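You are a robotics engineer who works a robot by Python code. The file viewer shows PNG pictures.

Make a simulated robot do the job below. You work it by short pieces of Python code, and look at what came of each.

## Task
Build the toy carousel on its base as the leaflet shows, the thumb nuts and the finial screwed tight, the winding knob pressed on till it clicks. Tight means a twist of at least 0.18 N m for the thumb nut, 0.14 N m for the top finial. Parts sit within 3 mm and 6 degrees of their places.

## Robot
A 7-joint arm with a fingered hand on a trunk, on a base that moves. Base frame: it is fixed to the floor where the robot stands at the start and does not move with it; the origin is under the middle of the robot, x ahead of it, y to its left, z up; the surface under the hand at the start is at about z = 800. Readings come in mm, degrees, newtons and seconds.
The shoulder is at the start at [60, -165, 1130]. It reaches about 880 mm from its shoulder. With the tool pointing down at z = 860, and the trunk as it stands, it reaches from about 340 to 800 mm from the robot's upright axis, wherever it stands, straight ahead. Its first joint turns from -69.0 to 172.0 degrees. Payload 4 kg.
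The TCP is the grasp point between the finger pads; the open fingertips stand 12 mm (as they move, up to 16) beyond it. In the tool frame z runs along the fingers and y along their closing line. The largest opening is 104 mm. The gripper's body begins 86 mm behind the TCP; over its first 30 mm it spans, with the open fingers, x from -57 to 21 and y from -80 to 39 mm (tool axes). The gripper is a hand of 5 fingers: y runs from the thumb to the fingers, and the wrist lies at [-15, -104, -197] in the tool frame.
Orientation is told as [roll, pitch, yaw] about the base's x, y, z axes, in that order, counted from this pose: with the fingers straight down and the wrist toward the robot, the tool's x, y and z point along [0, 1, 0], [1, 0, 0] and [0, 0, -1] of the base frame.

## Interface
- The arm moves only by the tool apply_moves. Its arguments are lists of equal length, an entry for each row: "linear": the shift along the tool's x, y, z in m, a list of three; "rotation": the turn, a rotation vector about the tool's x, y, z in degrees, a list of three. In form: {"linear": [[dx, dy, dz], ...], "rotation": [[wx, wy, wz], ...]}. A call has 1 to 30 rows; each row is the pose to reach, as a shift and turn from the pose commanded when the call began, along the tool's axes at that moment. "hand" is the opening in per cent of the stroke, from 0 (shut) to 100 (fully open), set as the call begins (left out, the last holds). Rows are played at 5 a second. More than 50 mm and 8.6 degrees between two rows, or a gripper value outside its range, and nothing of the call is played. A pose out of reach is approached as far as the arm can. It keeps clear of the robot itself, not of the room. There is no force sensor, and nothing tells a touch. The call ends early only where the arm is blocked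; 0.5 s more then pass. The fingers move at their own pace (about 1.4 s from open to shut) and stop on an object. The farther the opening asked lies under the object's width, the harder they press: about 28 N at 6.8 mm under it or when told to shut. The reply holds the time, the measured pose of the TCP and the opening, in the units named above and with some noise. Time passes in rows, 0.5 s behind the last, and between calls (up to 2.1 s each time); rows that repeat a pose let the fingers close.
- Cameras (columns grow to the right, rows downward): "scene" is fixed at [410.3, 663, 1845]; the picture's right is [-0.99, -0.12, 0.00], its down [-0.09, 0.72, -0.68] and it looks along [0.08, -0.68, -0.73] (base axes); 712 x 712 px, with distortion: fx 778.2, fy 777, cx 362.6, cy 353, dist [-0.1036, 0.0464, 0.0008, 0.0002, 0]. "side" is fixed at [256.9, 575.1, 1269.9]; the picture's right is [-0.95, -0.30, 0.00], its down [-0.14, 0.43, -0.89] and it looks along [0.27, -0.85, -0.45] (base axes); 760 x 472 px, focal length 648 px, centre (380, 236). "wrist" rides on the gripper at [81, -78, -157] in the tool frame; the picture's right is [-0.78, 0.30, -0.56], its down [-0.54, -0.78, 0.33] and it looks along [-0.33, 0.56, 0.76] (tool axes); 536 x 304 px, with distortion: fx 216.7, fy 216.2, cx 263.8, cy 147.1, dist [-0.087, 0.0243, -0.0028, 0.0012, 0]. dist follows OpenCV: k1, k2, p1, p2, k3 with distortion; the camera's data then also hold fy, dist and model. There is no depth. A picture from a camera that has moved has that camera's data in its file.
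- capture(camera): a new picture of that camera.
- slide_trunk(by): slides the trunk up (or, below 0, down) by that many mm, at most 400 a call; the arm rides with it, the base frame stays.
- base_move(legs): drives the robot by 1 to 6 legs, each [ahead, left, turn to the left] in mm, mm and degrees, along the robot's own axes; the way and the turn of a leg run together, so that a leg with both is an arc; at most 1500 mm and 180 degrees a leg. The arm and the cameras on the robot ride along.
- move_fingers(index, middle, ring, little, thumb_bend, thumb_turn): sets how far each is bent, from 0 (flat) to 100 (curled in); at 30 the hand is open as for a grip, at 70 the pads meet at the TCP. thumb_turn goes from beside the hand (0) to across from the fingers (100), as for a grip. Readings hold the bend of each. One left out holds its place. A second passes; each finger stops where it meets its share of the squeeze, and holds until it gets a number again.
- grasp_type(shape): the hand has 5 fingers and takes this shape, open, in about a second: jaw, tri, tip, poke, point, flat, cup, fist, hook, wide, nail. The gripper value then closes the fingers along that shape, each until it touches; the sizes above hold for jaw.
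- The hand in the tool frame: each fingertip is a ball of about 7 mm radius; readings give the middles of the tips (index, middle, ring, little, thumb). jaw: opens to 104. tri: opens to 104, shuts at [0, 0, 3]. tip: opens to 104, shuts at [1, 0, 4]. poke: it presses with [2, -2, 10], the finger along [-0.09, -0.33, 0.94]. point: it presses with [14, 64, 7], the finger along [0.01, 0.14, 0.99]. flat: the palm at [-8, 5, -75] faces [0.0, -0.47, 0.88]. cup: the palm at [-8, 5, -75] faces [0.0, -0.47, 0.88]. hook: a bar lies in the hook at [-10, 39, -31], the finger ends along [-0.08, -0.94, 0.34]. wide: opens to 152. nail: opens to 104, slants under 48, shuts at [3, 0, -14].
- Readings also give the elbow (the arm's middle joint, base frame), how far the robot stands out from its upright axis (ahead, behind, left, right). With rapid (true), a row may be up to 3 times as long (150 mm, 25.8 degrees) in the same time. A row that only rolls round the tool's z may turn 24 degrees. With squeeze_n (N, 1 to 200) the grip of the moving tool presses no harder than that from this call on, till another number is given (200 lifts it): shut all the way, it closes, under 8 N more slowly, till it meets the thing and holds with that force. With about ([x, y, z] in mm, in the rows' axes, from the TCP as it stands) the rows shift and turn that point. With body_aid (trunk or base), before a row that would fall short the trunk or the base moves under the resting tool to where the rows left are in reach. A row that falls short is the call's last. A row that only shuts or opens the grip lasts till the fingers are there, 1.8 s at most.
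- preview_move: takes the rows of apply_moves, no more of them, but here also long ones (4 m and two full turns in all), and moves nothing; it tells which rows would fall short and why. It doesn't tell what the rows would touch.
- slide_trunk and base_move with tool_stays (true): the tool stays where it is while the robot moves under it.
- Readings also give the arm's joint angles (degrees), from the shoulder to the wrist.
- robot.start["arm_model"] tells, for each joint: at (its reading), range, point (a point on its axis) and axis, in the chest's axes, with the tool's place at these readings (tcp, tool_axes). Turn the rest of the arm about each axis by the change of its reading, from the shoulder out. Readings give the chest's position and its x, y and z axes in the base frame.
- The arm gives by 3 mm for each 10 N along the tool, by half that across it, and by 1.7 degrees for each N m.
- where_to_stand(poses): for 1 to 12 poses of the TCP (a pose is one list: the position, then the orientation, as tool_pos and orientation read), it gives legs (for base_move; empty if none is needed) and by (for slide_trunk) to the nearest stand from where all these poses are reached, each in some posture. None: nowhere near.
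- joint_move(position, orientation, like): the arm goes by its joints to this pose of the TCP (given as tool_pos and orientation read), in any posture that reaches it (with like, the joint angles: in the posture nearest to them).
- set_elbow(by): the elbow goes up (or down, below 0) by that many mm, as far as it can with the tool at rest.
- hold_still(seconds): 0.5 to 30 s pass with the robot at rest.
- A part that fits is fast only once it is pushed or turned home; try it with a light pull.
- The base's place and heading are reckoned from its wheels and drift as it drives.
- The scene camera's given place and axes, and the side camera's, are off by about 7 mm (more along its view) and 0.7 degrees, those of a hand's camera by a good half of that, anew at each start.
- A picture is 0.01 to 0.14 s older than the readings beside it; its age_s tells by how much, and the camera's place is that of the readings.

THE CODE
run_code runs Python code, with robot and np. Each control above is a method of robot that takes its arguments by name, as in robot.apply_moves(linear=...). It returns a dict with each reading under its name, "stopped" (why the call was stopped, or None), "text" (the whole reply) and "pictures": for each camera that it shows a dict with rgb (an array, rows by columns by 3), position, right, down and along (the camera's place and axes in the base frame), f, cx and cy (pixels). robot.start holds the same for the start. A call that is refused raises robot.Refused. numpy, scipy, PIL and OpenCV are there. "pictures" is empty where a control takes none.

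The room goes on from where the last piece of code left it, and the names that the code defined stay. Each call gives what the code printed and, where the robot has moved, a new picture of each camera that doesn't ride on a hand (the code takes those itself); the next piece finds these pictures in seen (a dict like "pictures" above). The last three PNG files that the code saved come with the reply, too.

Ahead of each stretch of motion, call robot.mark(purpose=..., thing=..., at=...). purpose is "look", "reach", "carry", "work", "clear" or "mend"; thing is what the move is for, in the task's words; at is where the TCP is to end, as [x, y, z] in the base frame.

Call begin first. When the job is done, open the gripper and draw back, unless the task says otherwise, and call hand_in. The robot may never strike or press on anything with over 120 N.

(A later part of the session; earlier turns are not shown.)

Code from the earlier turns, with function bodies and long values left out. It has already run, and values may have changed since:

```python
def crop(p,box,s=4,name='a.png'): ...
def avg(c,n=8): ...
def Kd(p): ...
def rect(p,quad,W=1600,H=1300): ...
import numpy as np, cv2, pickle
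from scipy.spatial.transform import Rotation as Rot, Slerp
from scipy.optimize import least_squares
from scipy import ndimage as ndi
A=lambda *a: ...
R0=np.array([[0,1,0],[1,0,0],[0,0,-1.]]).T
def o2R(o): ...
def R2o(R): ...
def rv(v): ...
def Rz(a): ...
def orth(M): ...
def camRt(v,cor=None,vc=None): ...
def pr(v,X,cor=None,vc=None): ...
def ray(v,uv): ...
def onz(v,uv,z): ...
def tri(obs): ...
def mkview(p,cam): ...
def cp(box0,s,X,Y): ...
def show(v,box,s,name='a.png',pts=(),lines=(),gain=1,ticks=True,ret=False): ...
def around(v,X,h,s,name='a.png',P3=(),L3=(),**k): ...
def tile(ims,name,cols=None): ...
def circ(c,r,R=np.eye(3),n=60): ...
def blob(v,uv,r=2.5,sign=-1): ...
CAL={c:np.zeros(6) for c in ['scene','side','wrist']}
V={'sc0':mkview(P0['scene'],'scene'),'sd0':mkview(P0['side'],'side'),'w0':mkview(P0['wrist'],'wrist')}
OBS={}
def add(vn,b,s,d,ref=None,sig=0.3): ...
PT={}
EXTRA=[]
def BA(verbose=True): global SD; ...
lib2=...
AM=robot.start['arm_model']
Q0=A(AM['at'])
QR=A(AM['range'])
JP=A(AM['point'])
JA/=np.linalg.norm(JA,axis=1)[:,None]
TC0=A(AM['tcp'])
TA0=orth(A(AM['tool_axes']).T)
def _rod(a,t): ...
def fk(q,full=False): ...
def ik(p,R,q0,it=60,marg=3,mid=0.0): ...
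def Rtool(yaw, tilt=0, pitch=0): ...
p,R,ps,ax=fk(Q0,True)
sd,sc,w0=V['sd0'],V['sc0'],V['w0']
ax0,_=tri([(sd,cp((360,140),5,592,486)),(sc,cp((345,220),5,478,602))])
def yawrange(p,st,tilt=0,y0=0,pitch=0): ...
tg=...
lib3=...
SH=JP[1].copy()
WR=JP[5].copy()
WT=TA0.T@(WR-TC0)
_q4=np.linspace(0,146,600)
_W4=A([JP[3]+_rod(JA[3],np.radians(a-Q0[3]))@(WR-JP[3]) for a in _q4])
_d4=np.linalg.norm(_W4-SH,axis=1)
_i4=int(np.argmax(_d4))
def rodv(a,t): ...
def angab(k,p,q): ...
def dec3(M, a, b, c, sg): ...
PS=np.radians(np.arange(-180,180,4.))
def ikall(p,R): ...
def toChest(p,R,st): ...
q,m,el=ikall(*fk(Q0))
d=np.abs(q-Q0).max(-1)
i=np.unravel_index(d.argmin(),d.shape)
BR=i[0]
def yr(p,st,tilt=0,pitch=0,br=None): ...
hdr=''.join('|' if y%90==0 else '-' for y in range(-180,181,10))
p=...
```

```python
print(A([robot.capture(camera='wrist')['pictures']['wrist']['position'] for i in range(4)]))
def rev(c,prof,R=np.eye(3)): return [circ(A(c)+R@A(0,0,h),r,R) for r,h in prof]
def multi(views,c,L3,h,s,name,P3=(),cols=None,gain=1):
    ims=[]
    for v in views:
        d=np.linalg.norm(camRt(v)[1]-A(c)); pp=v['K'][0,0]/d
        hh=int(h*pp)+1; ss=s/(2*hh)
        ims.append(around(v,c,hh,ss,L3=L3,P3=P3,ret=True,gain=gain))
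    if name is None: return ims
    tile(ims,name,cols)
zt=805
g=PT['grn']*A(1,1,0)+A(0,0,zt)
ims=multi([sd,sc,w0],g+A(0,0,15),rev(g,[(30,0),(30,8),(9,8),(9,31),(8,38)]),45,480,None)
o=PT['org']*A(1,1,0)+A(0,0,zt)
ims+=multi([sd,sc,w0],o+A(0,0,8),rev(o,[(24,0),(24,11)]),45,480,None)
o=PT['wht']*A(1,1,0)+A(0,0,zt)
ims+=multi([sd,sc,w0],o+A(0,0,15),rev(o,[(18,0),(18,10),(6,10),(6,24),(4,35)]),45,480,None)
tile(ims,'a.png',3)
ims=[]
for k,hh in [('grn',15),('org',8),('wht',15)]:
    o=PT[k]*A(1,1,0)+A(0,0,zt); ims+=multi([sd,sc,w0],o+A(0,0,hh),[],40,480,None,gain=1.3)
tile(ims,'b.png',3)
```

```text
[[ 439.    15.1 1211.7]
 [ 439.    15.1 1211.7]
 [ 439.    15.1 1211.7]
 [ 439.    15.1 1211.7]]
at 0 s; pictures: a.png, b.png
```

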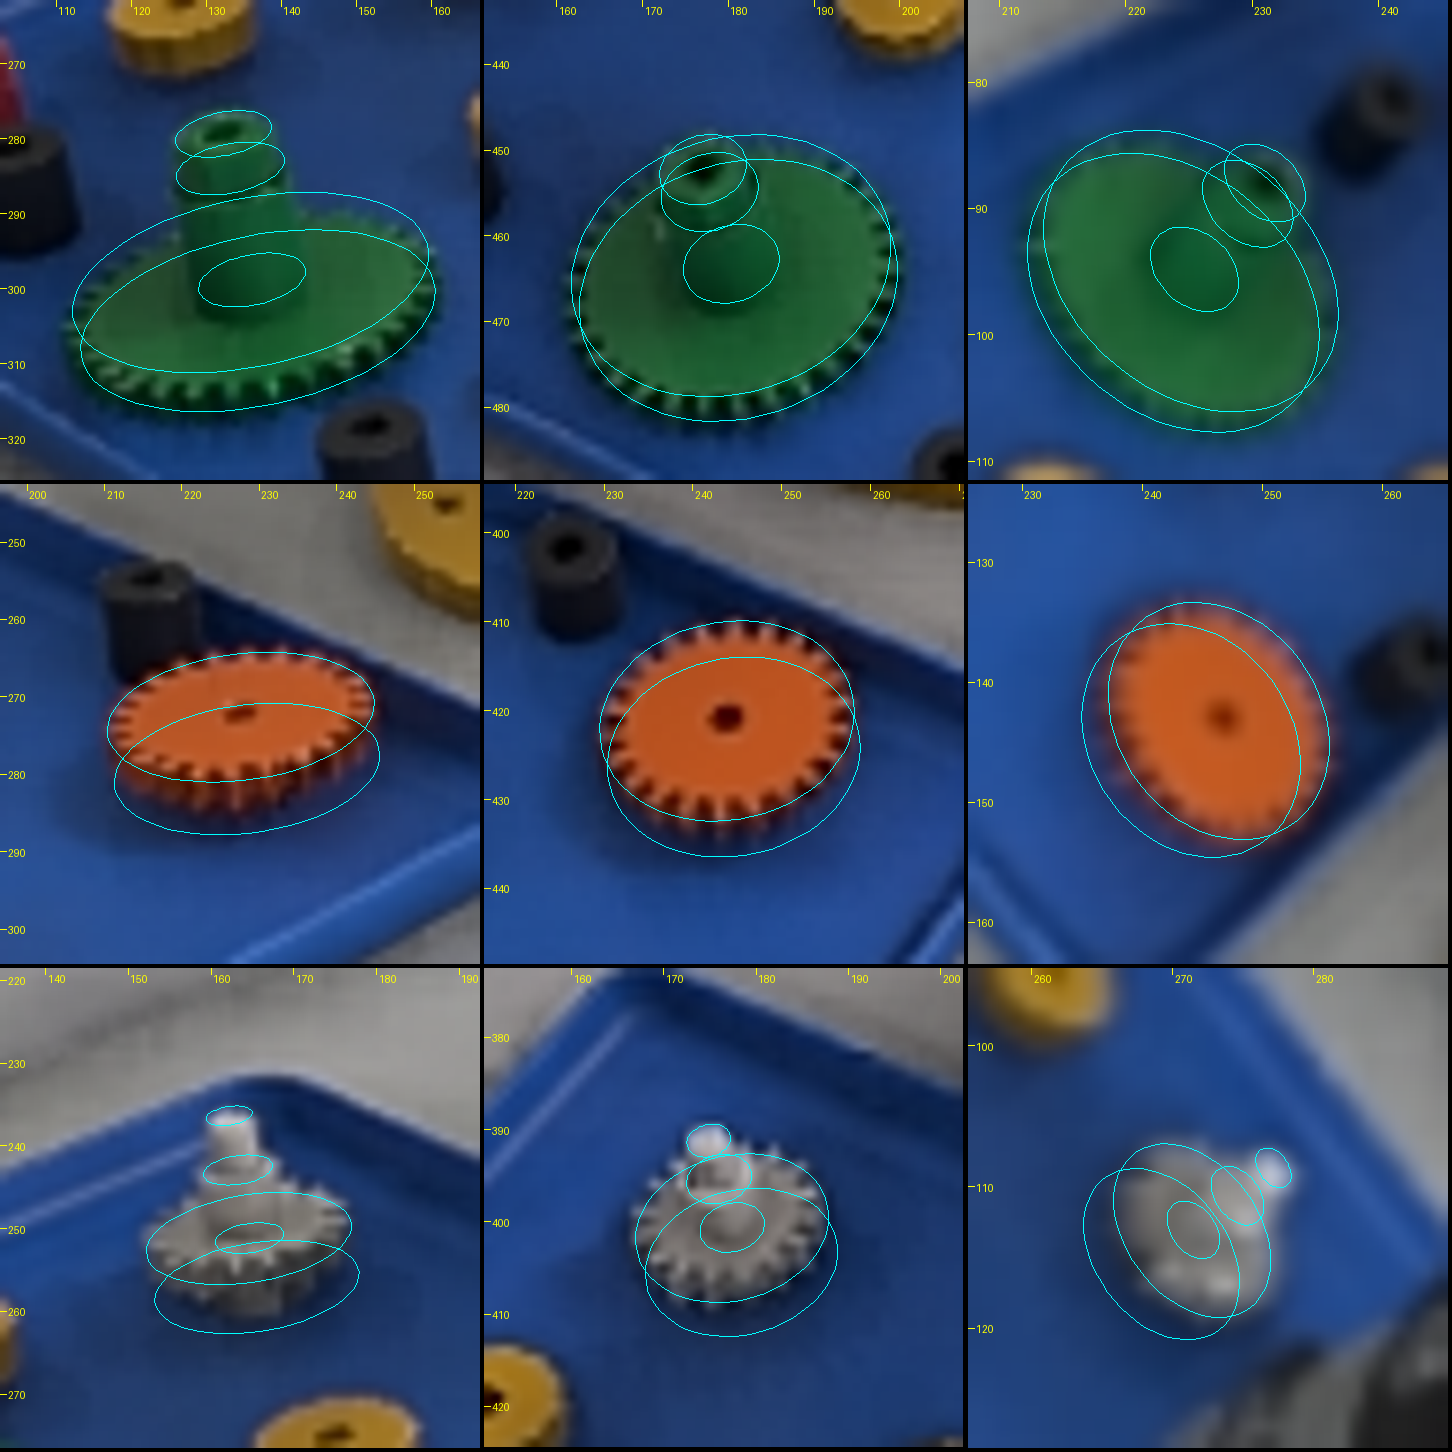

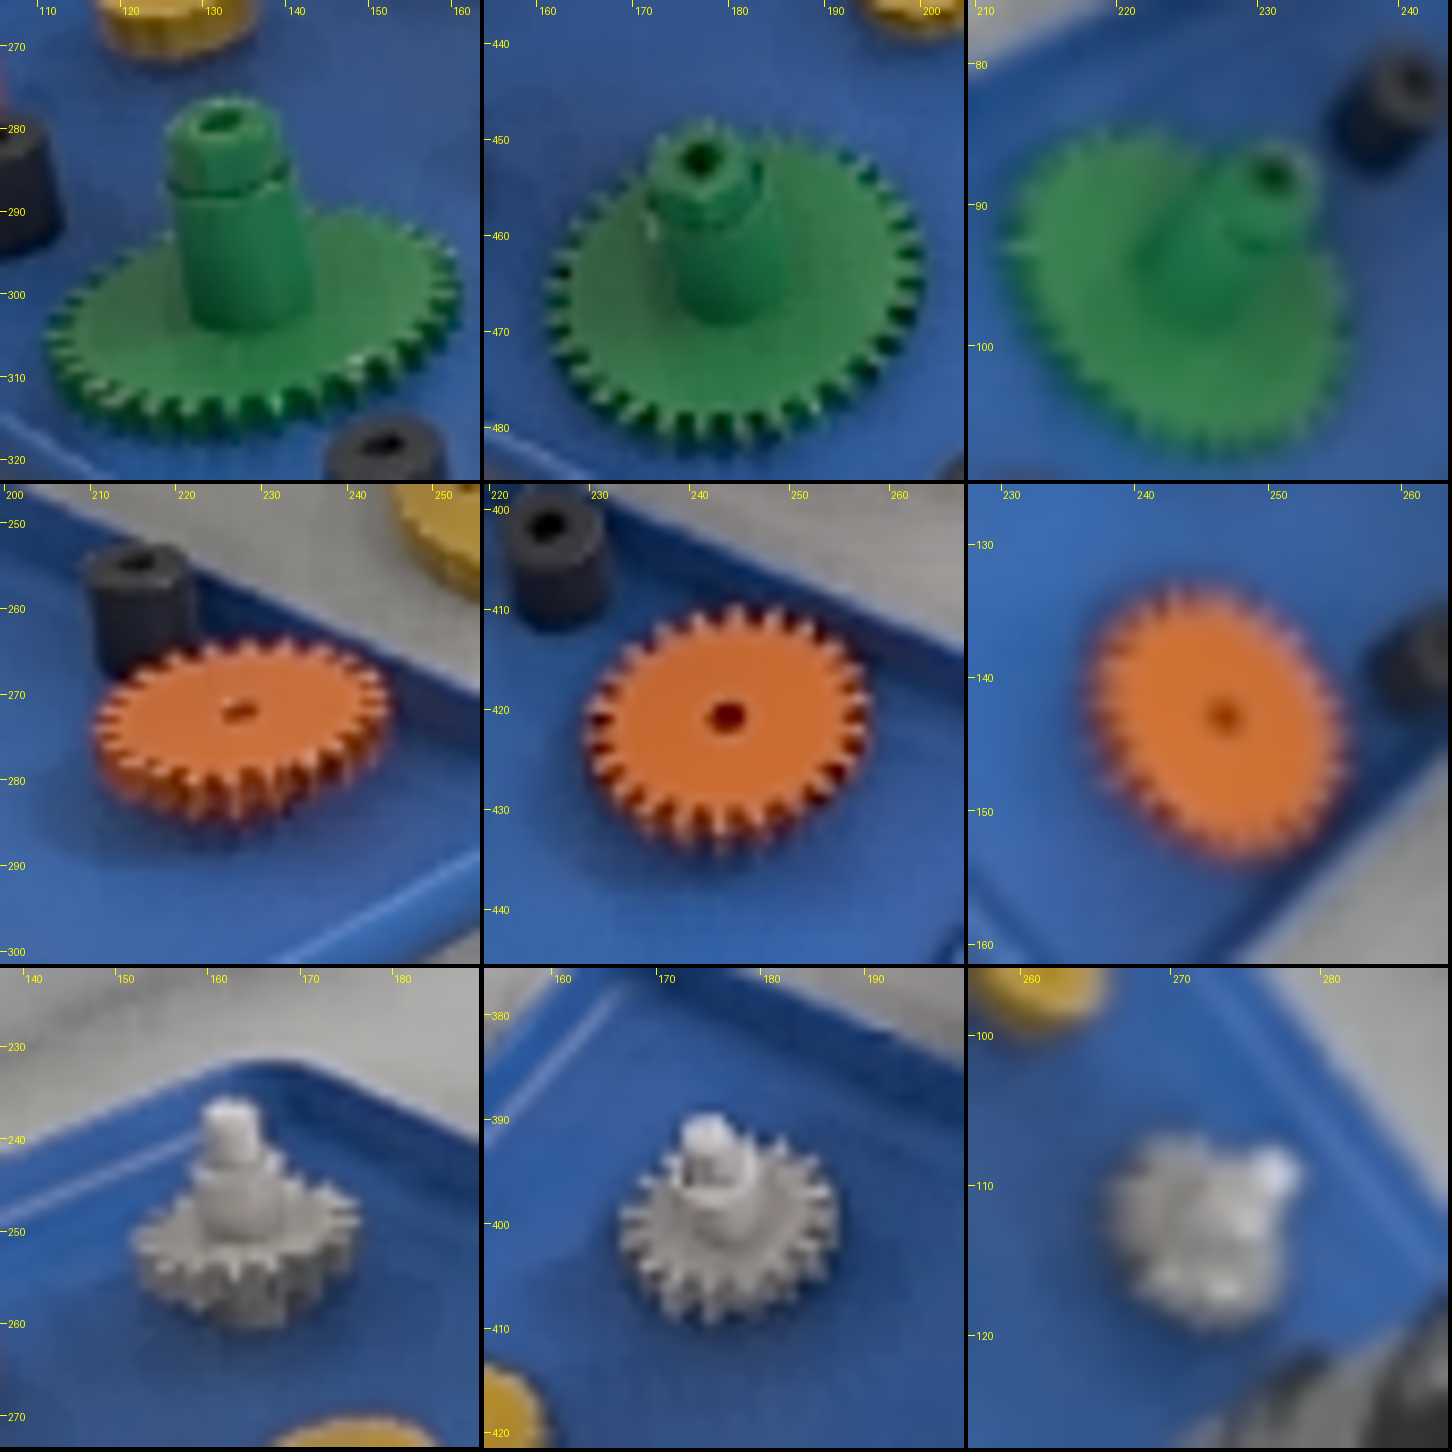

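```python
lib4=r'''
LOG=[]
def upd(r,show=True):
    global RD,TP,TR
    RD=r; TP=A(r['tool_pos']); TR=o2R(r['orientation']); LOG.append({k:v for k,v in r.items() if k not in('pictures','text')})
    if show:
        e=TP-CMD[0]; er=np.degrees(Rot.from_matrix(TR@CMD[1].T).as_rotvec())
        print('t',r['t'],'pos',TP,'ori',A(r['orientation']),'err',e,er,'w',r['grip_width'],'cz',r['chest position'][2],'q',np.round(r['joint angles']).astype(int),('STOP '+str(r['stopped'])) if r['stopped'] else '')
        if r['stopped']: print(r['text'])
    return r
def sync():
    global CMD; CMD=(TP.copy(),TR.copy())
def rows(path):
    p0,R0_=CMD
    return dict(linear=[(R0_.T@(A(p)-p0)/1000).tolist() for p,R in path],rotation=[np.degrees(Rot.from_matrix(R0_.T@R).as_rotvec()).tolist() for p,R in path])
def interp(wps,v=40,w=7.5,ease=True,blend=25,start=None):
    W=[start or CMD]+[(A(p),R) for p,R in wps]
    L=[max(np.linalg.norm(b[0]-a[0])/v,np.degrees(Rot.from_matrix(a[1].T@b[1]).magnitude())/w,1e-4) for a,b in zip(W,W[1:])]
    s=np.r_[0,np.cumsum(L)]; sl=Slerp(s,Rot.from_matrix([R for p,R in W])); Pp=A([p for p,R in W])
    T=s[-1]
    if ease and T>1:
        n=int(np.ceil(T+1)); k=np.ones(n); k[0]=k[-1]=.5; u=np.cumsum(k)/k.sum()*T
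    else:
        n=int(np.ceil(T-1e-6)) or 1; u=np.arange(1,n+1)/n*T
    u=np.minimum(u,T)
    return [(A([np.interp(x,s,Pp[:,j]) for j in range(3)]),sl(x).as_matrix()) for x in u]
def play(path,show=True,**k):
    global CMD
    for i in range(0,len(path),30):
        pt=path[i:i+30]; r=robot.apply_moves(**rows(pt),**k); CMD=(A(pt[-1][0]),pt[-1][1]); upd(r,show)
        if r['stopped']: break
    return r
def prev(path):
    r=robot.preview_move(**rows(path)); print(r['text']); return r
def err(): return TP-CMD[0],TR@CMD[1].T
def comp(p,R,e=None):
    e=e or err(); return A(p)-e[0],e[1].T@R
def snap(name,cams=('wrist','side','scene'),n=6):
    out=[]
    for c in cams:
        v=mkview(avg(c,n),c); v['T']=(TP.copy(),TR.copy()); v['tips']=A(RD['fingertips']); k={'wrist':'w','side':'sd','scene':'sc'}[c]+str(name); V[k]=v; out.append(v)
    return out
def mark(purpose,thing,at): robot.mark(purpose=purpose,thing=thing,at=[float(round(x,1)) for x in at])
def hand(wmm): return float(np.clip(wmm/104*100,0,100))
'''
open('lib4.py','w').write(lib4); exec(lib4)
CMD=(A(robot.start['tool_pos']),o2R([0,0,0])); upd(robot.start)
mark('reach','green gear',(790,-20,828))
r=robot.base_move(legs=[[130,40,0]]); print(r['text'])
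r=robot.grasp_type(shape='tip'); print(r['text']); upd(r,False); sync()
w,sd,sc=snap(1); show(w,(0,0,536,304),2.5,'a.png')
```

```text
t 0.0 pos [ 518.3  -67.1 1053.5] ori [0.1 0.1 0. ] err [0. 0. 0.] [ 0.1  0.1 -0. ] w 103.6 cz 1129.0 q [  86   38  -62  117 -119  103 -113] 
t: 1.9
tool_pos: [647.0, -26.4, 1054.3]
orientation: [0.1, 0.1, 0.0]
grip_width: 103.6
shape: jaw
bend: [30.0, 30.0, 30.0, 30.0, 30.0, 97.0]
fingertips: [[5.4, 58.3, 2.7], [-10.3, 59.1, 4.4], [-28.4, 59.3, 0.8], [-43.1, 56.9, -18.8], [0.1, -59.1, 2.2]]
joint angles: [85.9, 38.2, -62.3, 116.6, -118.6, 102.9, -112.8]
elbow: [467.0, -321.4, 1121.1]
trunk travel left (down, up): [-625.0, 285.0]
robot x, y, heading: [130.2, 42.0, -0.0]
stands out: [594.0, 240.0, 240.0, 439.0]
chest position: [132.0, 37.7, 1131.0]
chest axes: [[1.0, -0.0005, -0.0028], [0.0005, 1.0, 0.0022], [0.0028, -0.0022, 1.0]]
t: 2.9
tool_pos: [647.1, -26.7, 1054.5]
orientation: [0.1, 0.1, -0.1]
grip_width: 97.7
shape: tip
bend: [31.0, 92.0, 92.0, 92.0, 33.0, 97.0]
fingertips: [[-0.6, 57.5, 2.7], [-9.4, -3.0, -45.6], [-25.2, -8.1, -51.2], [-35.9, -8.5, -56.3], [0.1, -59.1, 2.2]]
joint angles: [85.9, 38.2, -62.2, 116.6, -118.6, 102.9, -112.8]
elbow: [467.3, -319.3, 1119.7]
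trunk travel left (down, up): [-625.0, 285.0]
robot x, y, heading: [130.5, 42.0, -0.0]
stands out: [585.0, 240.0, 240.0, 439.0]
chest position: [132.0, 37.7, 1131.0]
chest axes: [[1.0, -0.0007, -0.0026], [0.0007, 1.0, 0.0023], [0.0026, -0.0023, 1.0]]
at 6 s; pictures: scene, side, a.png
```

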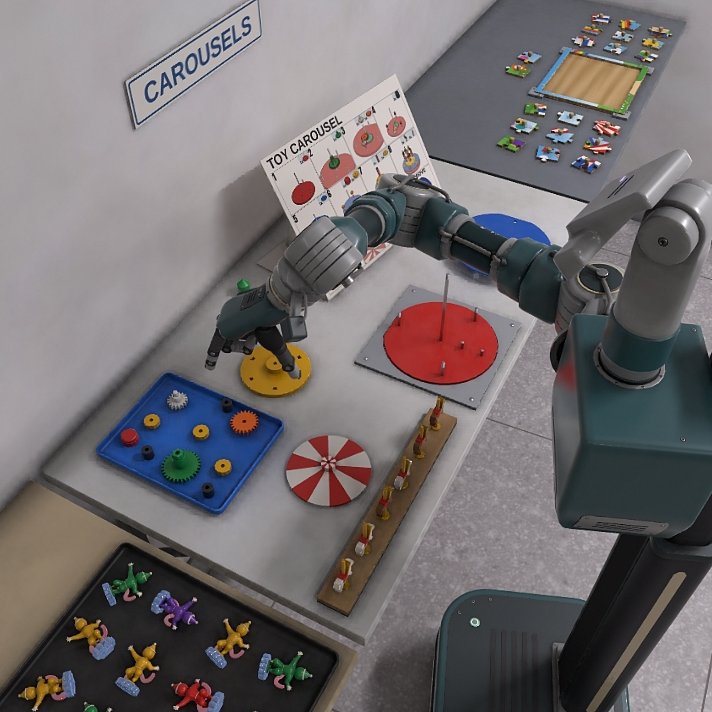

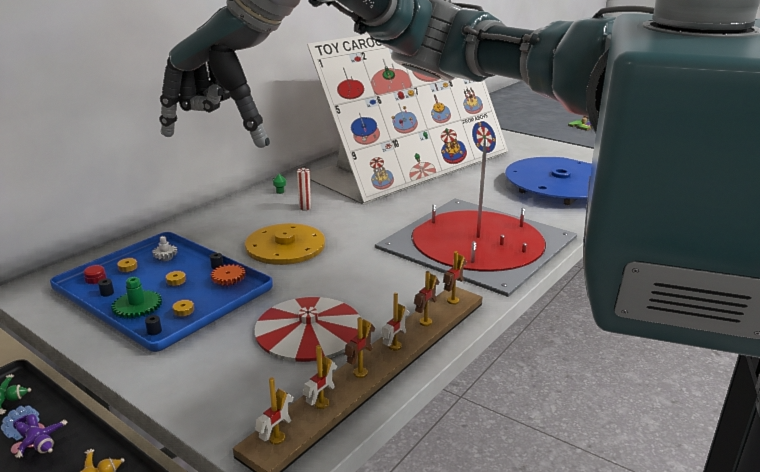

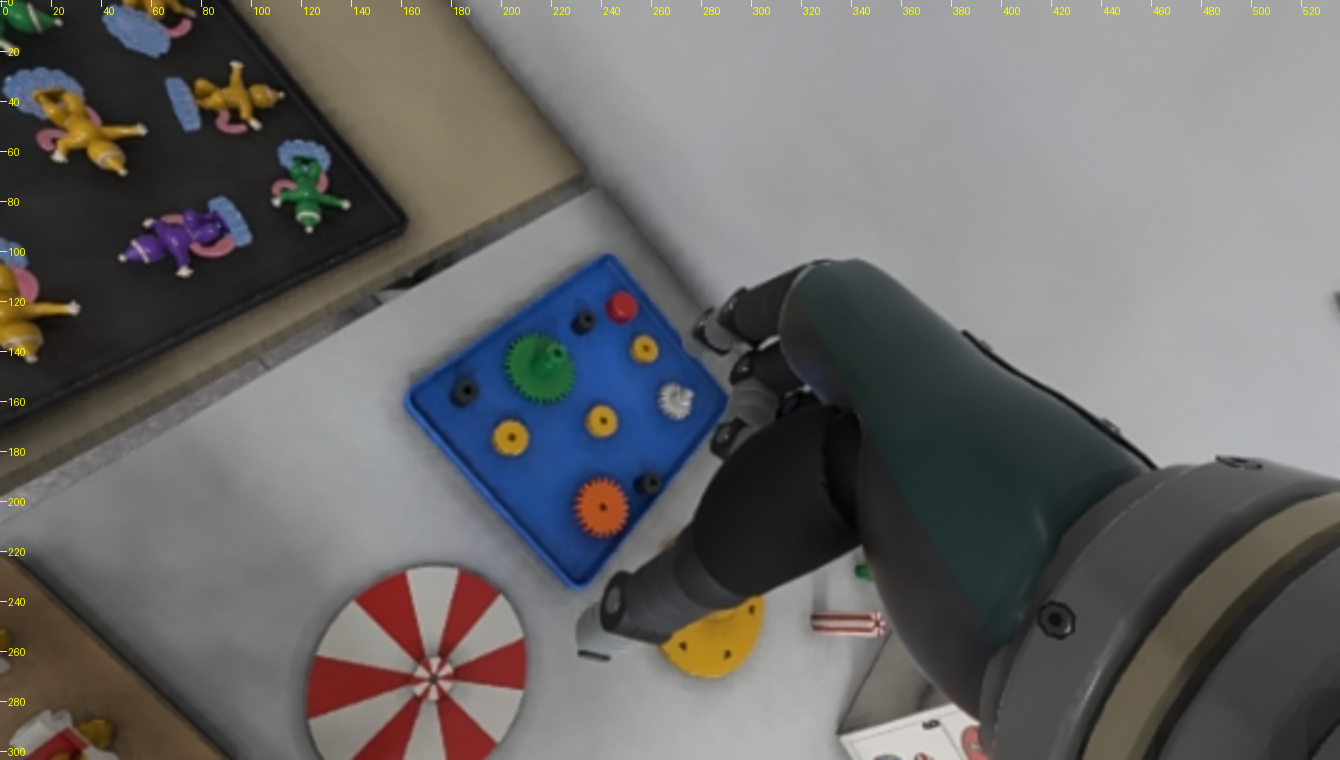

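```python
lib5=r'''
HOLE=dict(n1=3,n2=3,n3=3,s1=3.5,s2=3.5,s3=3.5,org=3,grn=3.5,plat=3,h0=4,h1=4,h2=4,h3=4,h4=4,h5=4,can=3,col=3,dk1=3.5,dkbig=7)
def ppm(v,X): return v['K'][0,0]/((A(X)-camRt(v)[1])@camRt(v)[0][:,2])
def auto(vn,keys,sig=.25,maxd=3,off=(0,0)):
    v=V[vn]; us=[]
    for k in keys:
        u=pr(v,PT[k])+off; r=HOLE.get(k,3)*ppm(v,PT[k])+1.0
        u2=blob(v,blob(v,u,r+1),r)
        if np.linalg.norm(u2-u)<maxd: OBS.setdefault(k,{})[vn]=(u2,sig); us.append(u2)
        else: print('miss',k,u2-u)
    return us
def corner(vn,keys,sig=.4,win=3):
    v=V[vn]; g=v['rgb'][...,1].astype(np.float32); us=[]
    for k in keys:
        u=pr(v,PT[k]).astype(np.float32).reshape(1,1,2).copy()
        u=cv2.cornerSubPix(g,u,(win,win),(-1,-1),(3,40,1e-3)).ravel().astype(float); OBS[k][vn]=(u,sig); us.append(u)
    return us
def save(): pickle.dump(dict(V=V,OBS=OBS,PT=PT,CAL=CAL,CMD=CMD,LOG=LOG),open('state.pkl','wb'))
'''
open('lib5.py','w').write(lib5); exec(lib5)
V['w0']['sig']=A(.15,.15,.15,1.5,1.5,1.5)
us=auto('w1',['n1','n2','n3','s1','s2','s3','org','grn','can','h2','h1'][:-1]); BA()
Rg=Rtool(0,30); G=PT['grn']*A(1,1,0)+A(0,0,827)
path=interp([(G+A(-45,0,130),Rtool(0,15))])
prev(path)
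mark('reach','green gear',G)
play(path,hand=hand(55)); print(RD['fingertips'])
w,sd,sc=snap(2); show(w,(0,0,536,304),2.5,'a.png',pts=[pr(w,X) for X in PT.values()])
```

```text
miss n1 [ 2.82 -3.41]
rms px 0.22277443772304364 n 294 chi 0.20763148501189818
scene [-0.01 -0.09 -0.13  1.68  1.25  4.71] +- [0.15 0.17 0.18 3.02 3.04 5.28]
side [ 0.14 -0.2  -0.2  -1.1  -1.44 -8.4 ] +- [0.12 0.18 0.14 2.53 2.81 3.69]
wrist [-0.09 -0.19  0.16  0.51  0.08  1.44] +- [0.2  0.2  0.19 2.22 2.21 3.29]
outl [('H3', 'sc0', np.float64(1.77)), ('rk1', 'sc0', np.float64(-1.79))]
every row is in reach
fingertips at the last pose, as now bent (base frame): [[801.0, -15.0, 954.0], [739.0, -36.0, 999.0], [736.0, -54.0, 1003.0], [735.0, -66.0, 1007.0], [683.0, -15.0, 954.0]]
t 10.0 pos [743.2 -16.4 955.5] ori [15.  -0.1 -0.2] err [-1.37  1.34 -1.5 ] [-0.  -0.1 -0.2] w 54.1 cz 1131.0 q [  72   39  -63  102 -126   76 -118] 
[[0.0, 33.9, 3.6], [-8.5, -4.0, -46.5], [-25.2, -7.2, -54.6], [-35.8, -7.8, -62.2], [-0.1, -34.6, 2.7]]
at 10 s; pictures: scene, side, a.png
```

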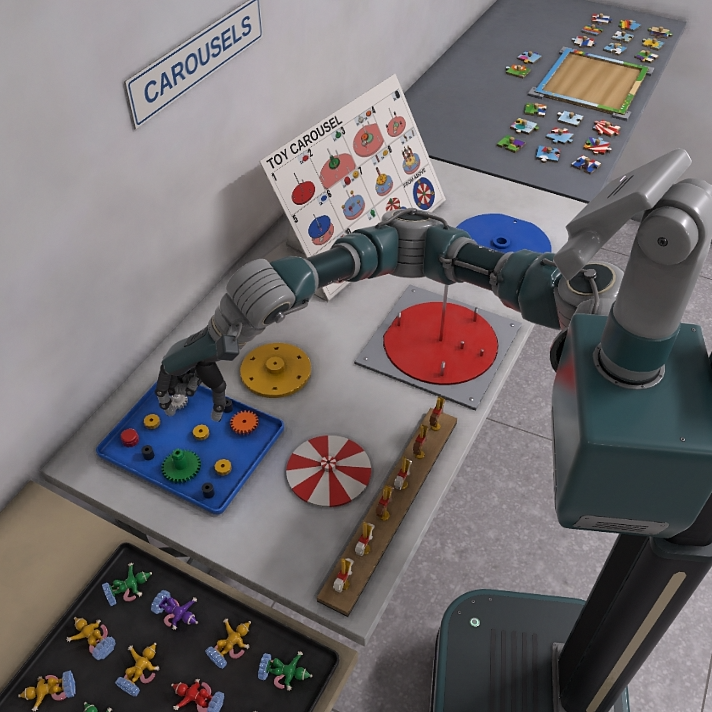

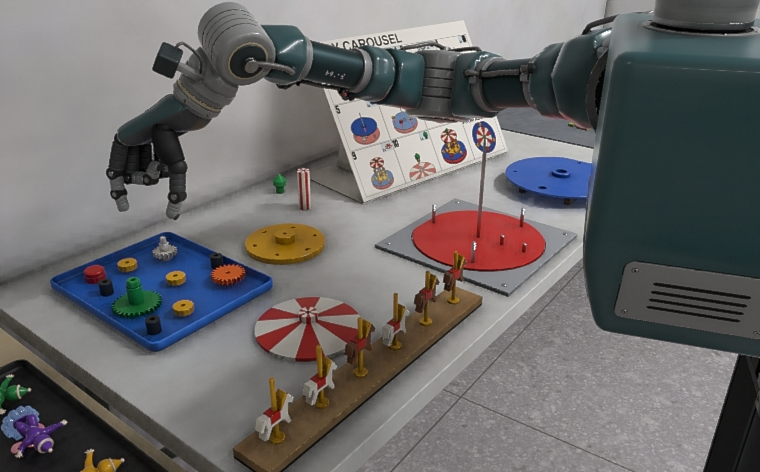

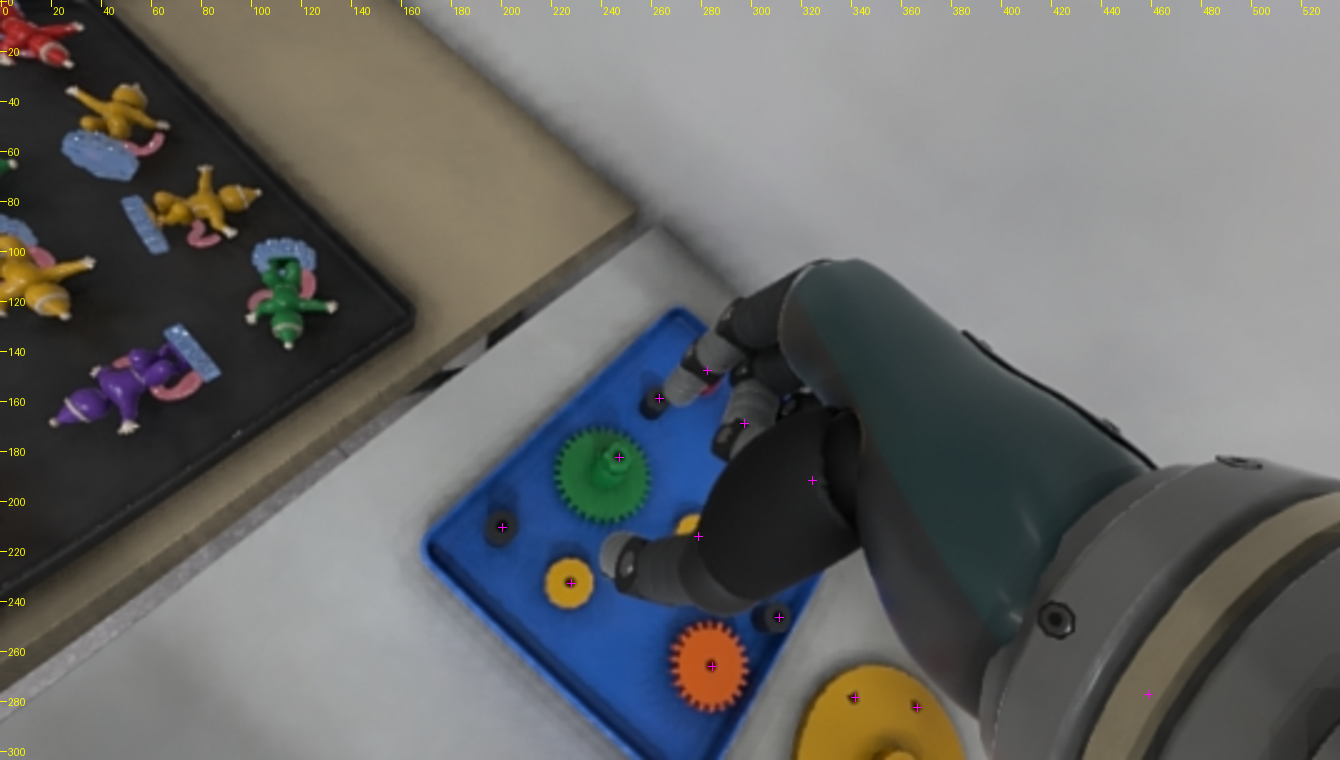

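```python
auto('w2',['n3','s1','s2','s3','org','grn','h4','h5']); BA()
LF=[tri([(V['sc1'],A(a)),(V['sd1'],A(b))]) for a,b in [((260,161),(307,43))]]+[tri([(V['sc2'],A(395,74)),(V['sd2'],A(464,21))])]
print(LF, RD['elbow'], PT['grn'])
GP=A(0.3,0,3.5)
G=PT['grn']*A(1,1,0)+A(0,0,PT['grn'][2]-16)
play(interp([comp(G-Rg@GP+A(0,0,32),Rg)]),hand=hand(42)); print(RD['fingertips'])
w,sd,sc=snap(3); show(w,(130,60,400,304),4.5,'a.png',pts=[pr(w,X) for X in PT.values()])
tips=lambda v,idx=(0,4): [v['T'][0]+v['T'][1]@v['tips'][i] for i in idx]
def ball(v,X,r=7):
    d=A(X)-camRt(v)[1]; d/=np.linalg.norm(d); a=np.cross(d,A(0,0,1.)); a/=np.linalg.norm(a); return circ(X,r,np.c_[a,np.cross(d,a),d])
tile([around(v,G+A(0,0,35),h,s,ret=True,L3=[ball(v,t) for t in tips(v)],gain=1.3) for v,h,s in [(sd,50,7),(sc,39,9)]],'b.png')
```

```text
rms px 0.217368054531146 n 310 chi 0.20268109224561784
scene [-0.03 -0.08 -0.16  1.48  1.09  2.38] +- [0.15 0.16 0.17 2.9  2.9  4.11]
side [  0.14  -0.21  -0.22  -1.02  -1.32 -10.34] +- [0.11 0.17 0.13 2.51 2.38 3.04]
wrist [-0.06 -0.25  0.13  0.51 -0.3   0.45] +- [0.18 0.17 0.18 2.04 2.01 2.7 ]
outl [('H3', 'sc0', np.float64(1.76)), ('rk1', 'sc0', np.float64(-1.76))]
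[(array([ 743.42, -508.06, 1065.52]), array([-0.32,  0.16,  0.34, -0.12])), (array([ 534.2 , -878.9 , 1061.62]), array([ 0.14, -0.04, -0.15,  0.03]))] [453.9, -325.4, 1050.1] [789.79 -16.79 843.23]
t 11.3 pos [790.6 -17.8 861.9] ori [30.1  0.2  0.3] err [-0.56  2.34 -1.71] [0.1 0.1 0.1] w 40.6 cz 1131.0 q [  60   39  -61   87 -121   51 -127] 
[[-0.6, 27.6, 3.6], [-8.5, -4.0, -46.5], [-25.2, -7.2, -54.6], [-35.8, -7.8, -62.2], [-0.4, -28.7, 3.6]]
at 11 s; pictures: scene, side, a.png, b.png
```

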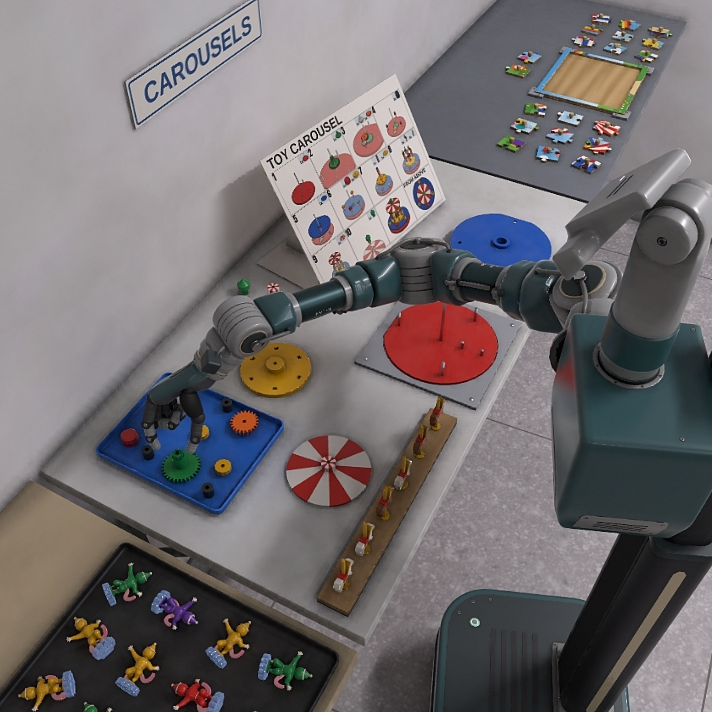

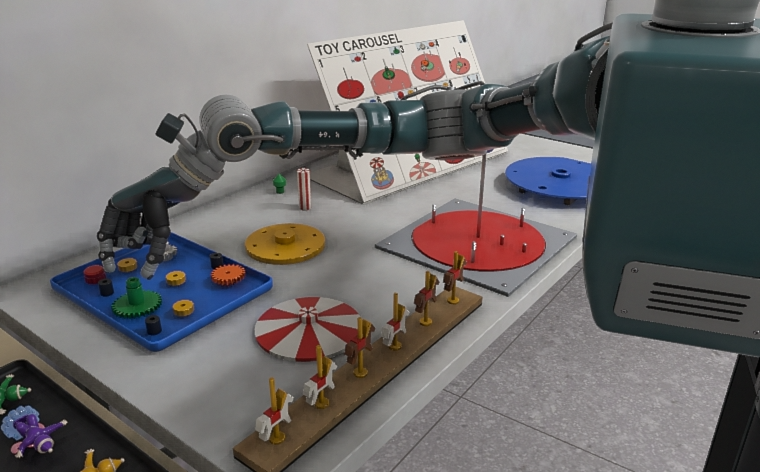

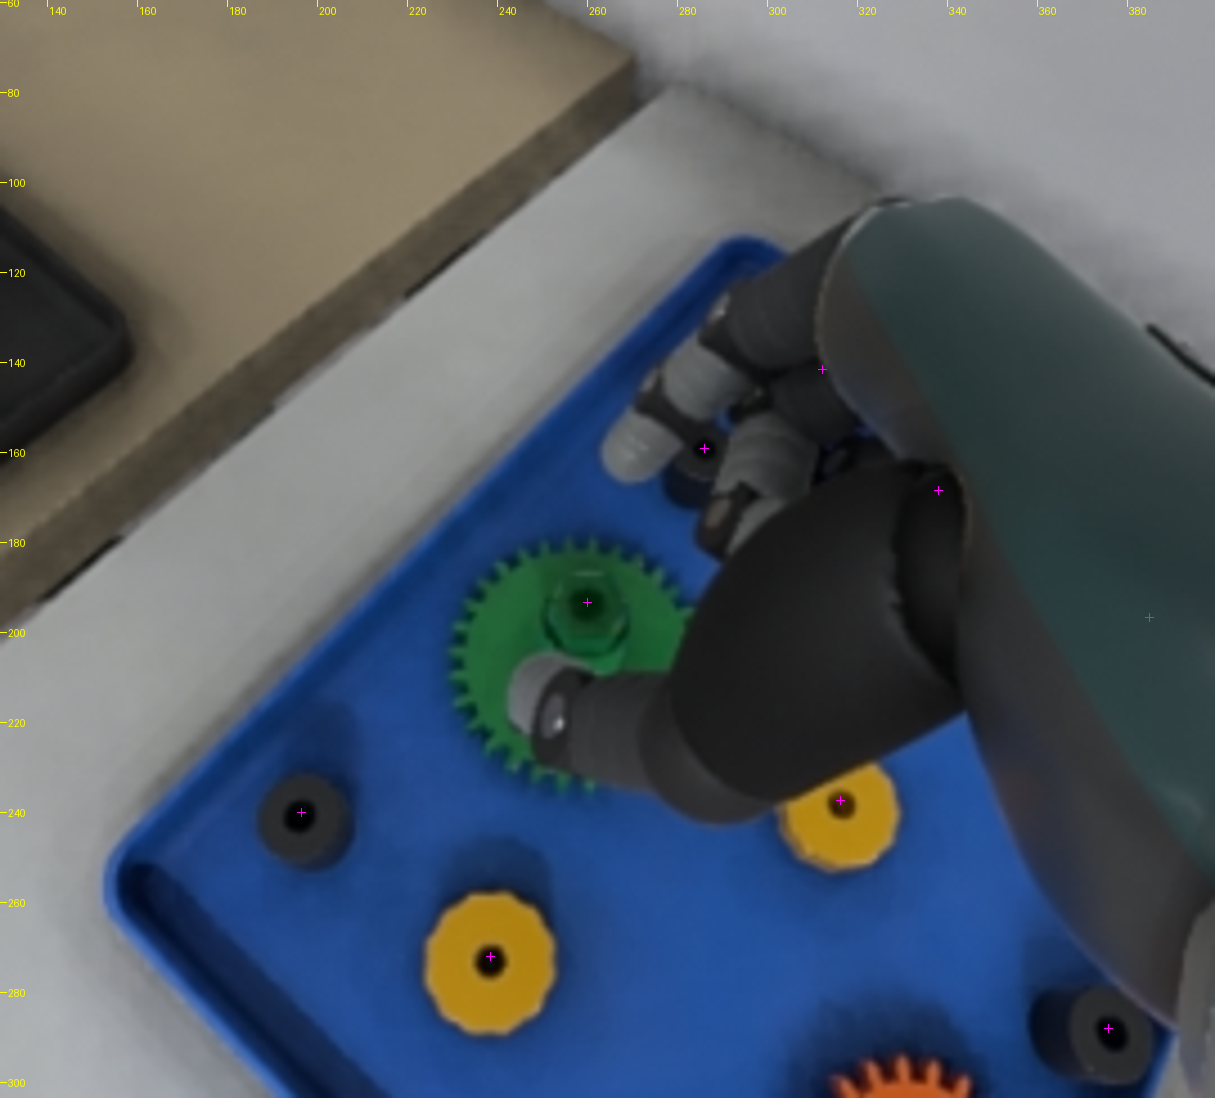

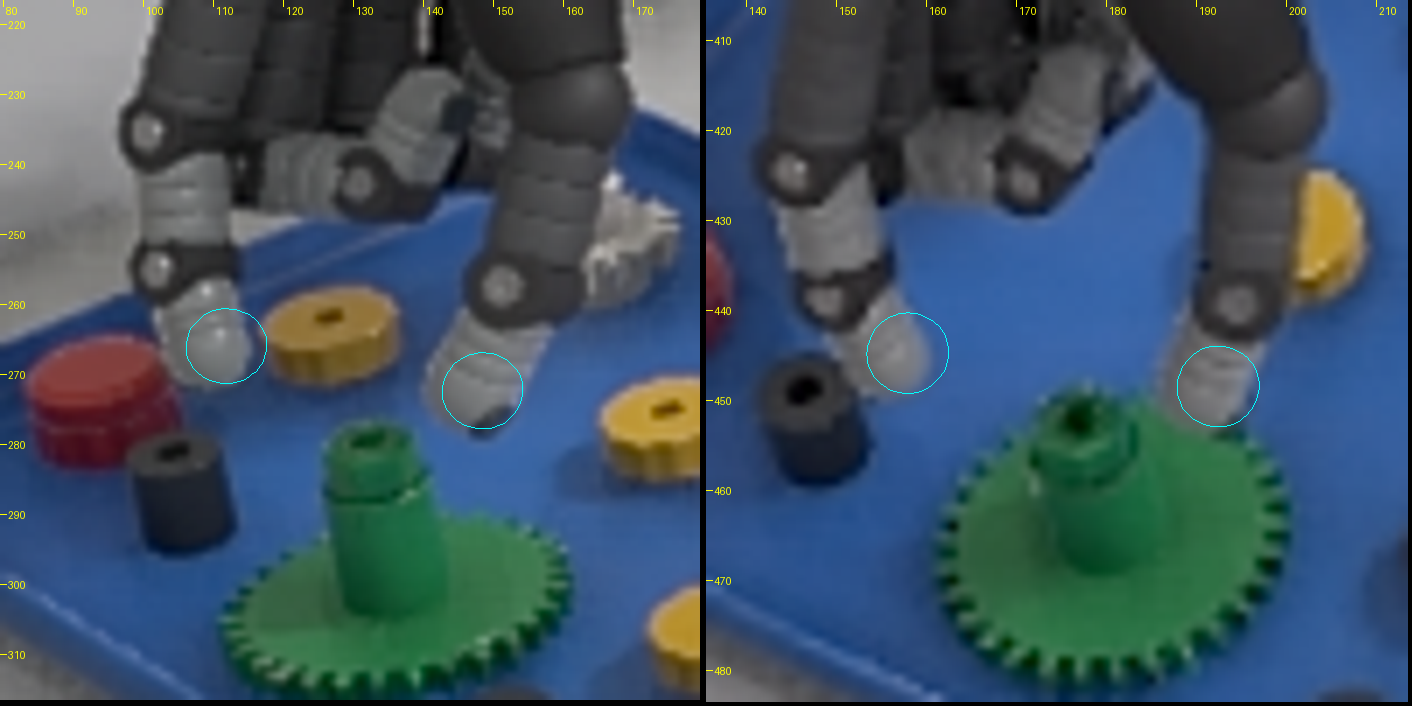

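```python
print(RD['elbow'],RD['joint angles'])
lib6=r'''
def prof(v,U,N,h=3.,img=None):
    t=np.arange(-h,h+.01,.25); Tn=np.c_[-N[:,1],N[:,0]]
    im=(v['rgb'].astype(float) if img is None else img); im=im.reshape(im.shape[0],im.shape[1],-1); out=0
    for o in (-.5,0,.5):
        Q=U[:,None]+N[:,None]*t[None,:,None]+o*Tn[:,None]
        out=out+np.stack([ndi.map_coordinates(im[...,c],[Q[...,1],Q[...,0]],order=1,mode='nearest') for c in range(im.shape[2])],-1)/3
    return t,out
def edges(v,U,N,h=3.,img=None,sign=0,pull=.0):
    t,I=prof(v,U,N,h+1,img); g=ndi.gaussian_filter1d(I,2.,axis=1,order=1,mode='nearest')*4
    m=np.linalg.norm(g,axis=2) if not sign else np.clip(sign*g[...,0],0,None)
    mm=m*(np.abs(t)<=h)*np.exp(-pull*t*t); i=np.clip(mm.argmax(1),3,len(t)-4); k=np.arange(len(U))
    W=np.stack([np.clip(m[k,i+j]-.6*m[k,i],0,None) for j in range(-3,4)],1); d=t[i]+.25*(W@np.arange(-3,4))/(W.sum(1)+1e-9)
    return d,m[k,i]
def fitball(v,X,dirw,r=7,span=75,u0=None):
    c=pr(v,X) if u0 is None else A(u0); d=pr(v,A(X)+dirw)-pr(v,X); a0=np.arctan2(d[1],d[0]); R=r*ppm(v,X)
    a=a0+np.radians(np.linspace(-span,span,25)); N=np.c_[np.cos(a),np.sin(a)]
    for h in (3,2,1.5,1.2):
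        e,m=edges(v,c+R*N,N,h); w=np.minimum(m/15,1)
        s=least_squares(lambda s:w*(N@s-e),[0,0],loss='cauchy',f_scale=.4).x; c=c+s
    return c,np.median(np.abs(N@s-e))
'''
open('lib6.py','w').write(lib6); exec(lib6)
auto('w3',['n2','n3','s1','s2','s3','grn'])
ims=[]
for n in ['sd0','sd1','sd2','sd3','sc1','sc3','w1','w2','w3']:
    v=V[n]
    if n=='sd0': v['T']=(A(robot.start['tool_pos']),o2R(robot.start['orientation'])); v['tips']=A(robot.start['fingertips'])
    for i in (0,4):
        X=tips(v,(i,))[0]; dz=v['T'][1]@A(0,-.4 if i==0 else .4,1)
        c,e=fitball(v,X,dz); R=7*ppm(v,X); print(n,i,c-pr(v,X),round(e,2))
        h=int(R*2)+2; a=np.linspace(0,6.3,40)
        ims.append(show(v,(c[0]-h,c[1]-h,c[0]+h,c[1]+h),240/(2*h),lines=[c+R*np.c_[np.cos(a),np.sin(a)]],pts=[pr(v,X)],ret=True,gain=1.3,ticks=False))
tile(ims,'a.png',6)
```

```text
[431.5, -321.7, 1000.4] [59.5, 38.7, -61.1, 87.3, -120.6, 51.1, -127.1]
sd0 0 [-2.58  1.11] 0.08
sd0 4 [-2.13  1.51] 0.15
sd1 0 [-2.76  1.23] 0.08
sd1 4 [-1.3   2.11] 0.1
sd2 0 [-2.64  0.91] 0.28
sd2 4 [-0.69  2.42] 0.33
sd3 0 [-2.19  0.83] 0.19
sd3 4 [-3.36 -0.39] 0.17
sc1 0 [-1.16 -2.66] 0.14
sc1 4 [-1.3   1.66] 0.11
sc3 0 [-2.31  0.57] 0.17
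sc3 4 [-2.35  0.63] 0.07
w1 0 [-0.66 -2.09] 0.11
w1 4 [-0.75 -1.9 ] 0.38
w2 0 [ 0.51 -2.04] 0.1
w2 4 [-0.78 -3.68] 0.17
w3 0 [ 0.47 -1.98] 0.09
w3 4 [ 0.37 -3.37] 0.16
at 11 s; pictures: a.png
```

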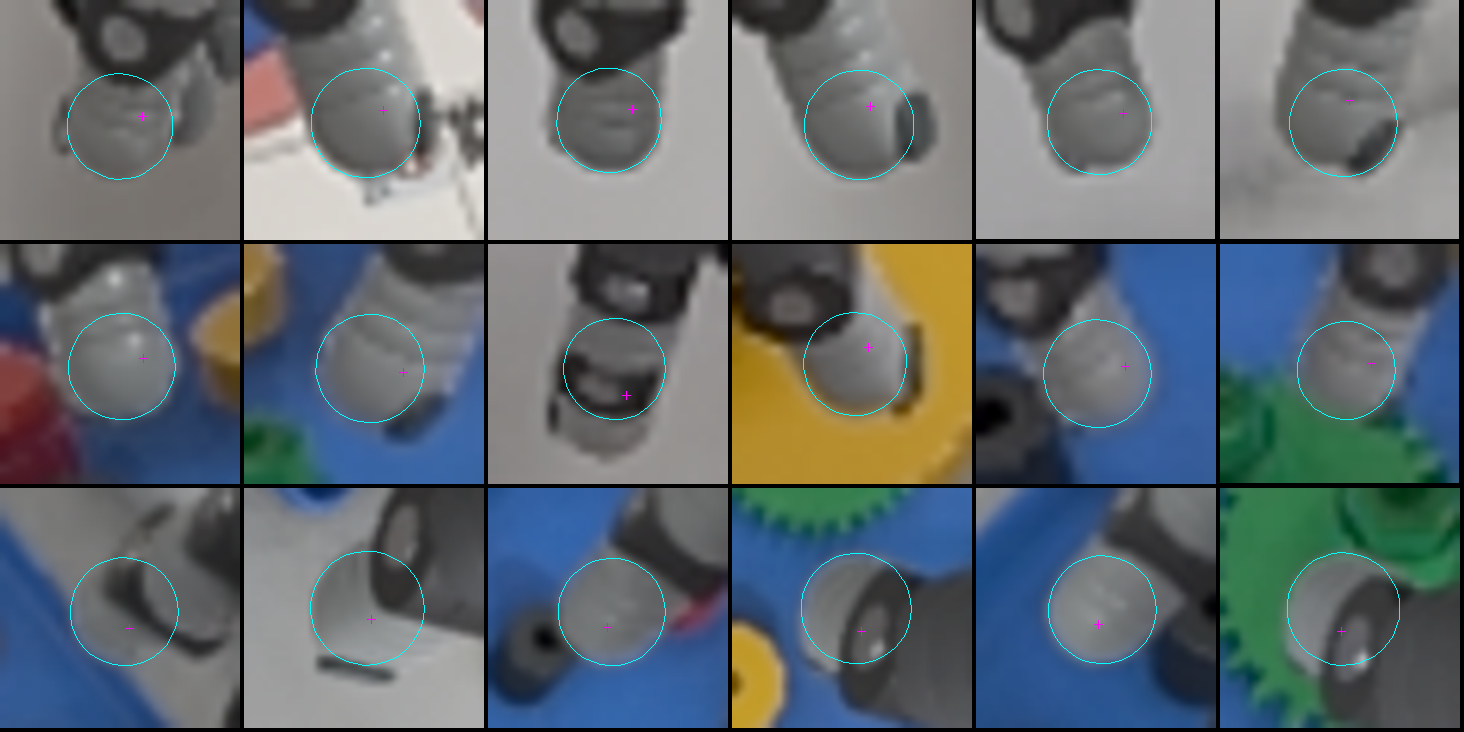

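```python
def addtip(n,i,sig=.3,key=None,ts=.5):
    v=V[n]; X=tips(v,(i,))[0]; c,e=fitball(v,X,v['T'][1]@A(0,-.4 if i==0 else .4,1))
    k='@%s_%d'%(key or n.lstrip('sdcw'),i); OBS.setdefault(k,{})[n]=(c,sig)
    if k not in PT: PT[k]=v['tips'][i].copy(); EXTRA.append((k,v['tips'][i].copy(),ts))
V['sd0']['sig']=A(.15,.15,.15,1.5,1.5,1.5)
for n,i,s in [('sd1',0,.3),('w1',0,.6),('sd2',0,.4),('w2',0,.3),('sd3',0,.3),('sc3',0,.3),('w3',0,.3),('sc1',4,.5),('w1',4,.6)]: addtip(n,i,s)
# views of one fixed camera share its calibration; tool-frame points get the pose of their view
BA(); print({k:PT[k] for k in PT if k[0]=='@'}); print(PT['grn'],SD['grn'])
mark('reach','green gear',G)
r=robot.slide_trunk(by=120,tool_stays=True); upd(r); print(RD['elbow'])
```

```text
rms px 0.2158925710511251 n 340 chi 0.19795839308239277
scene [-0.05 -0.02 -0.18  2.22 -0.36  6.12] +- [0.12 0.12 0.13 2.32 2.43 2.61]
side [ 0.1  -0.17 -0.24  0.43 -3.33 -8.07] +- [0.1  0.12 0.1  1.78 1.53 1.92]
wrist [-0.21 -0.19  0.09  0.29  0.98 -0.41] +- [0.12 0.11 0.15 0.51 0.54 0.72]
outl [('H3', 'sc0', np.float64(1.84)), ('rk1', 'sc0', np.float64(-1.76))]
{'@1_0': array([-0.27, 57.63,  2.9 ]), '@2_0': array([-0.19, 34.16,  3.41]), '@3_0': array([-0.86, 27.76,  3.3 ]), '@1_4': array([  0.34, -59.59,   2.46])}
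[786.55 -17.68 845.09] [0.49 0.45 0.67]
t 13.7 pos [790.3 -17.1 860.9] ori [30.1  0.2  0.3] err [-0.86  3.04 -2.71] [0.1 0.1 0.1] w 40.7 cz 1249.8 q [  50   34  -64   77 -124   38 -132] 
[417.8, -302.8, 1070.3]
at 14 s; pictures: scene, side
```

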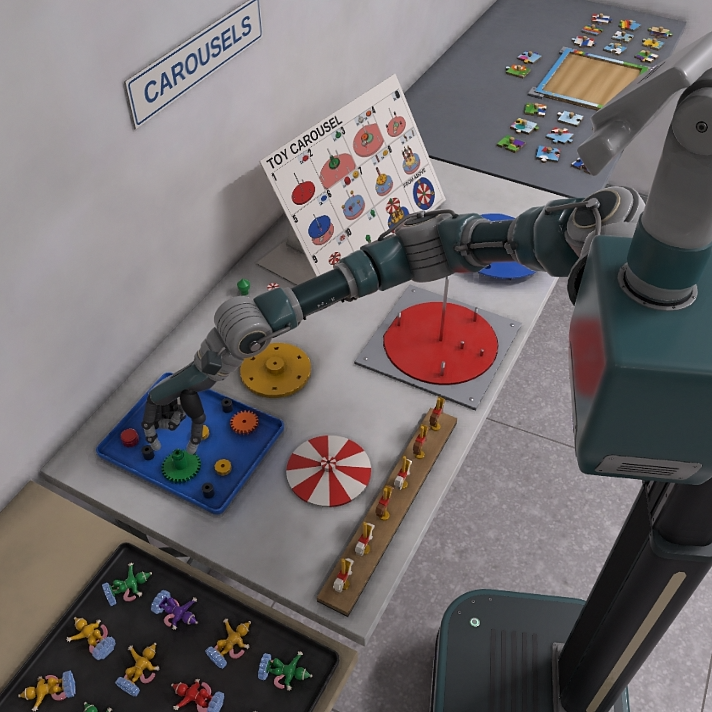

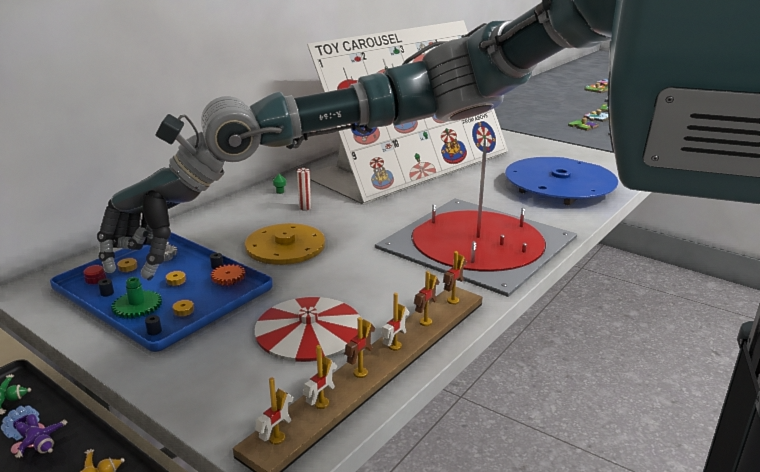

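```python
GP=A(-0.4,-0.4,3.5)
G=PT['grn']+A(0,0,-16)
play(interp([comp(G-Rg@GP,Rg)],v=20))
pre=TP.copy()
play([CMD],hand=0,squeeze_n=20); print(RD['fingertips'], RD['bend'])
w,sd,sc=snap(4)
tile([around(v,G,h,s,ret=True,L3=[ball(v,t) for t in tips(v)],P3=[PT['grn']],gain=1.3) for v,h,s in [(sd,40,6),(sc,30,8),(w,48,5)]],'b.png')
```

```text
t 14.9 pos [784.9 -18.6 833.9] ori [29.8 -0.2  0. ] err [-2.91  3.52 -1.13] [-0.1 -0.1  0.1] w 40.7 cz 1249.7 q [  48   34  -64   74 -126   35 -133] 
t 16.8 pos [785.  -18.7 834.2] ori [29.8 -0.2  0. ] err [-2.81  3.42 -0.83] [-0.1 -0.1  0.1] w 10.5 cz 1249.7 q [  48   34  -64   75 -126   35 -133] 
[[2.1, 11.2, 4.4], [-8.5, -2.8, -53.4], [-25.1, -6.8, -60.2], [-36.2, -7.0, -67.4], [-1.2, -16.4, 1.7]] [66.0, 96.0, 98.0, 100.0, 63.0, 100.0]
at 17 s; pictures: scene, side, b.png
```

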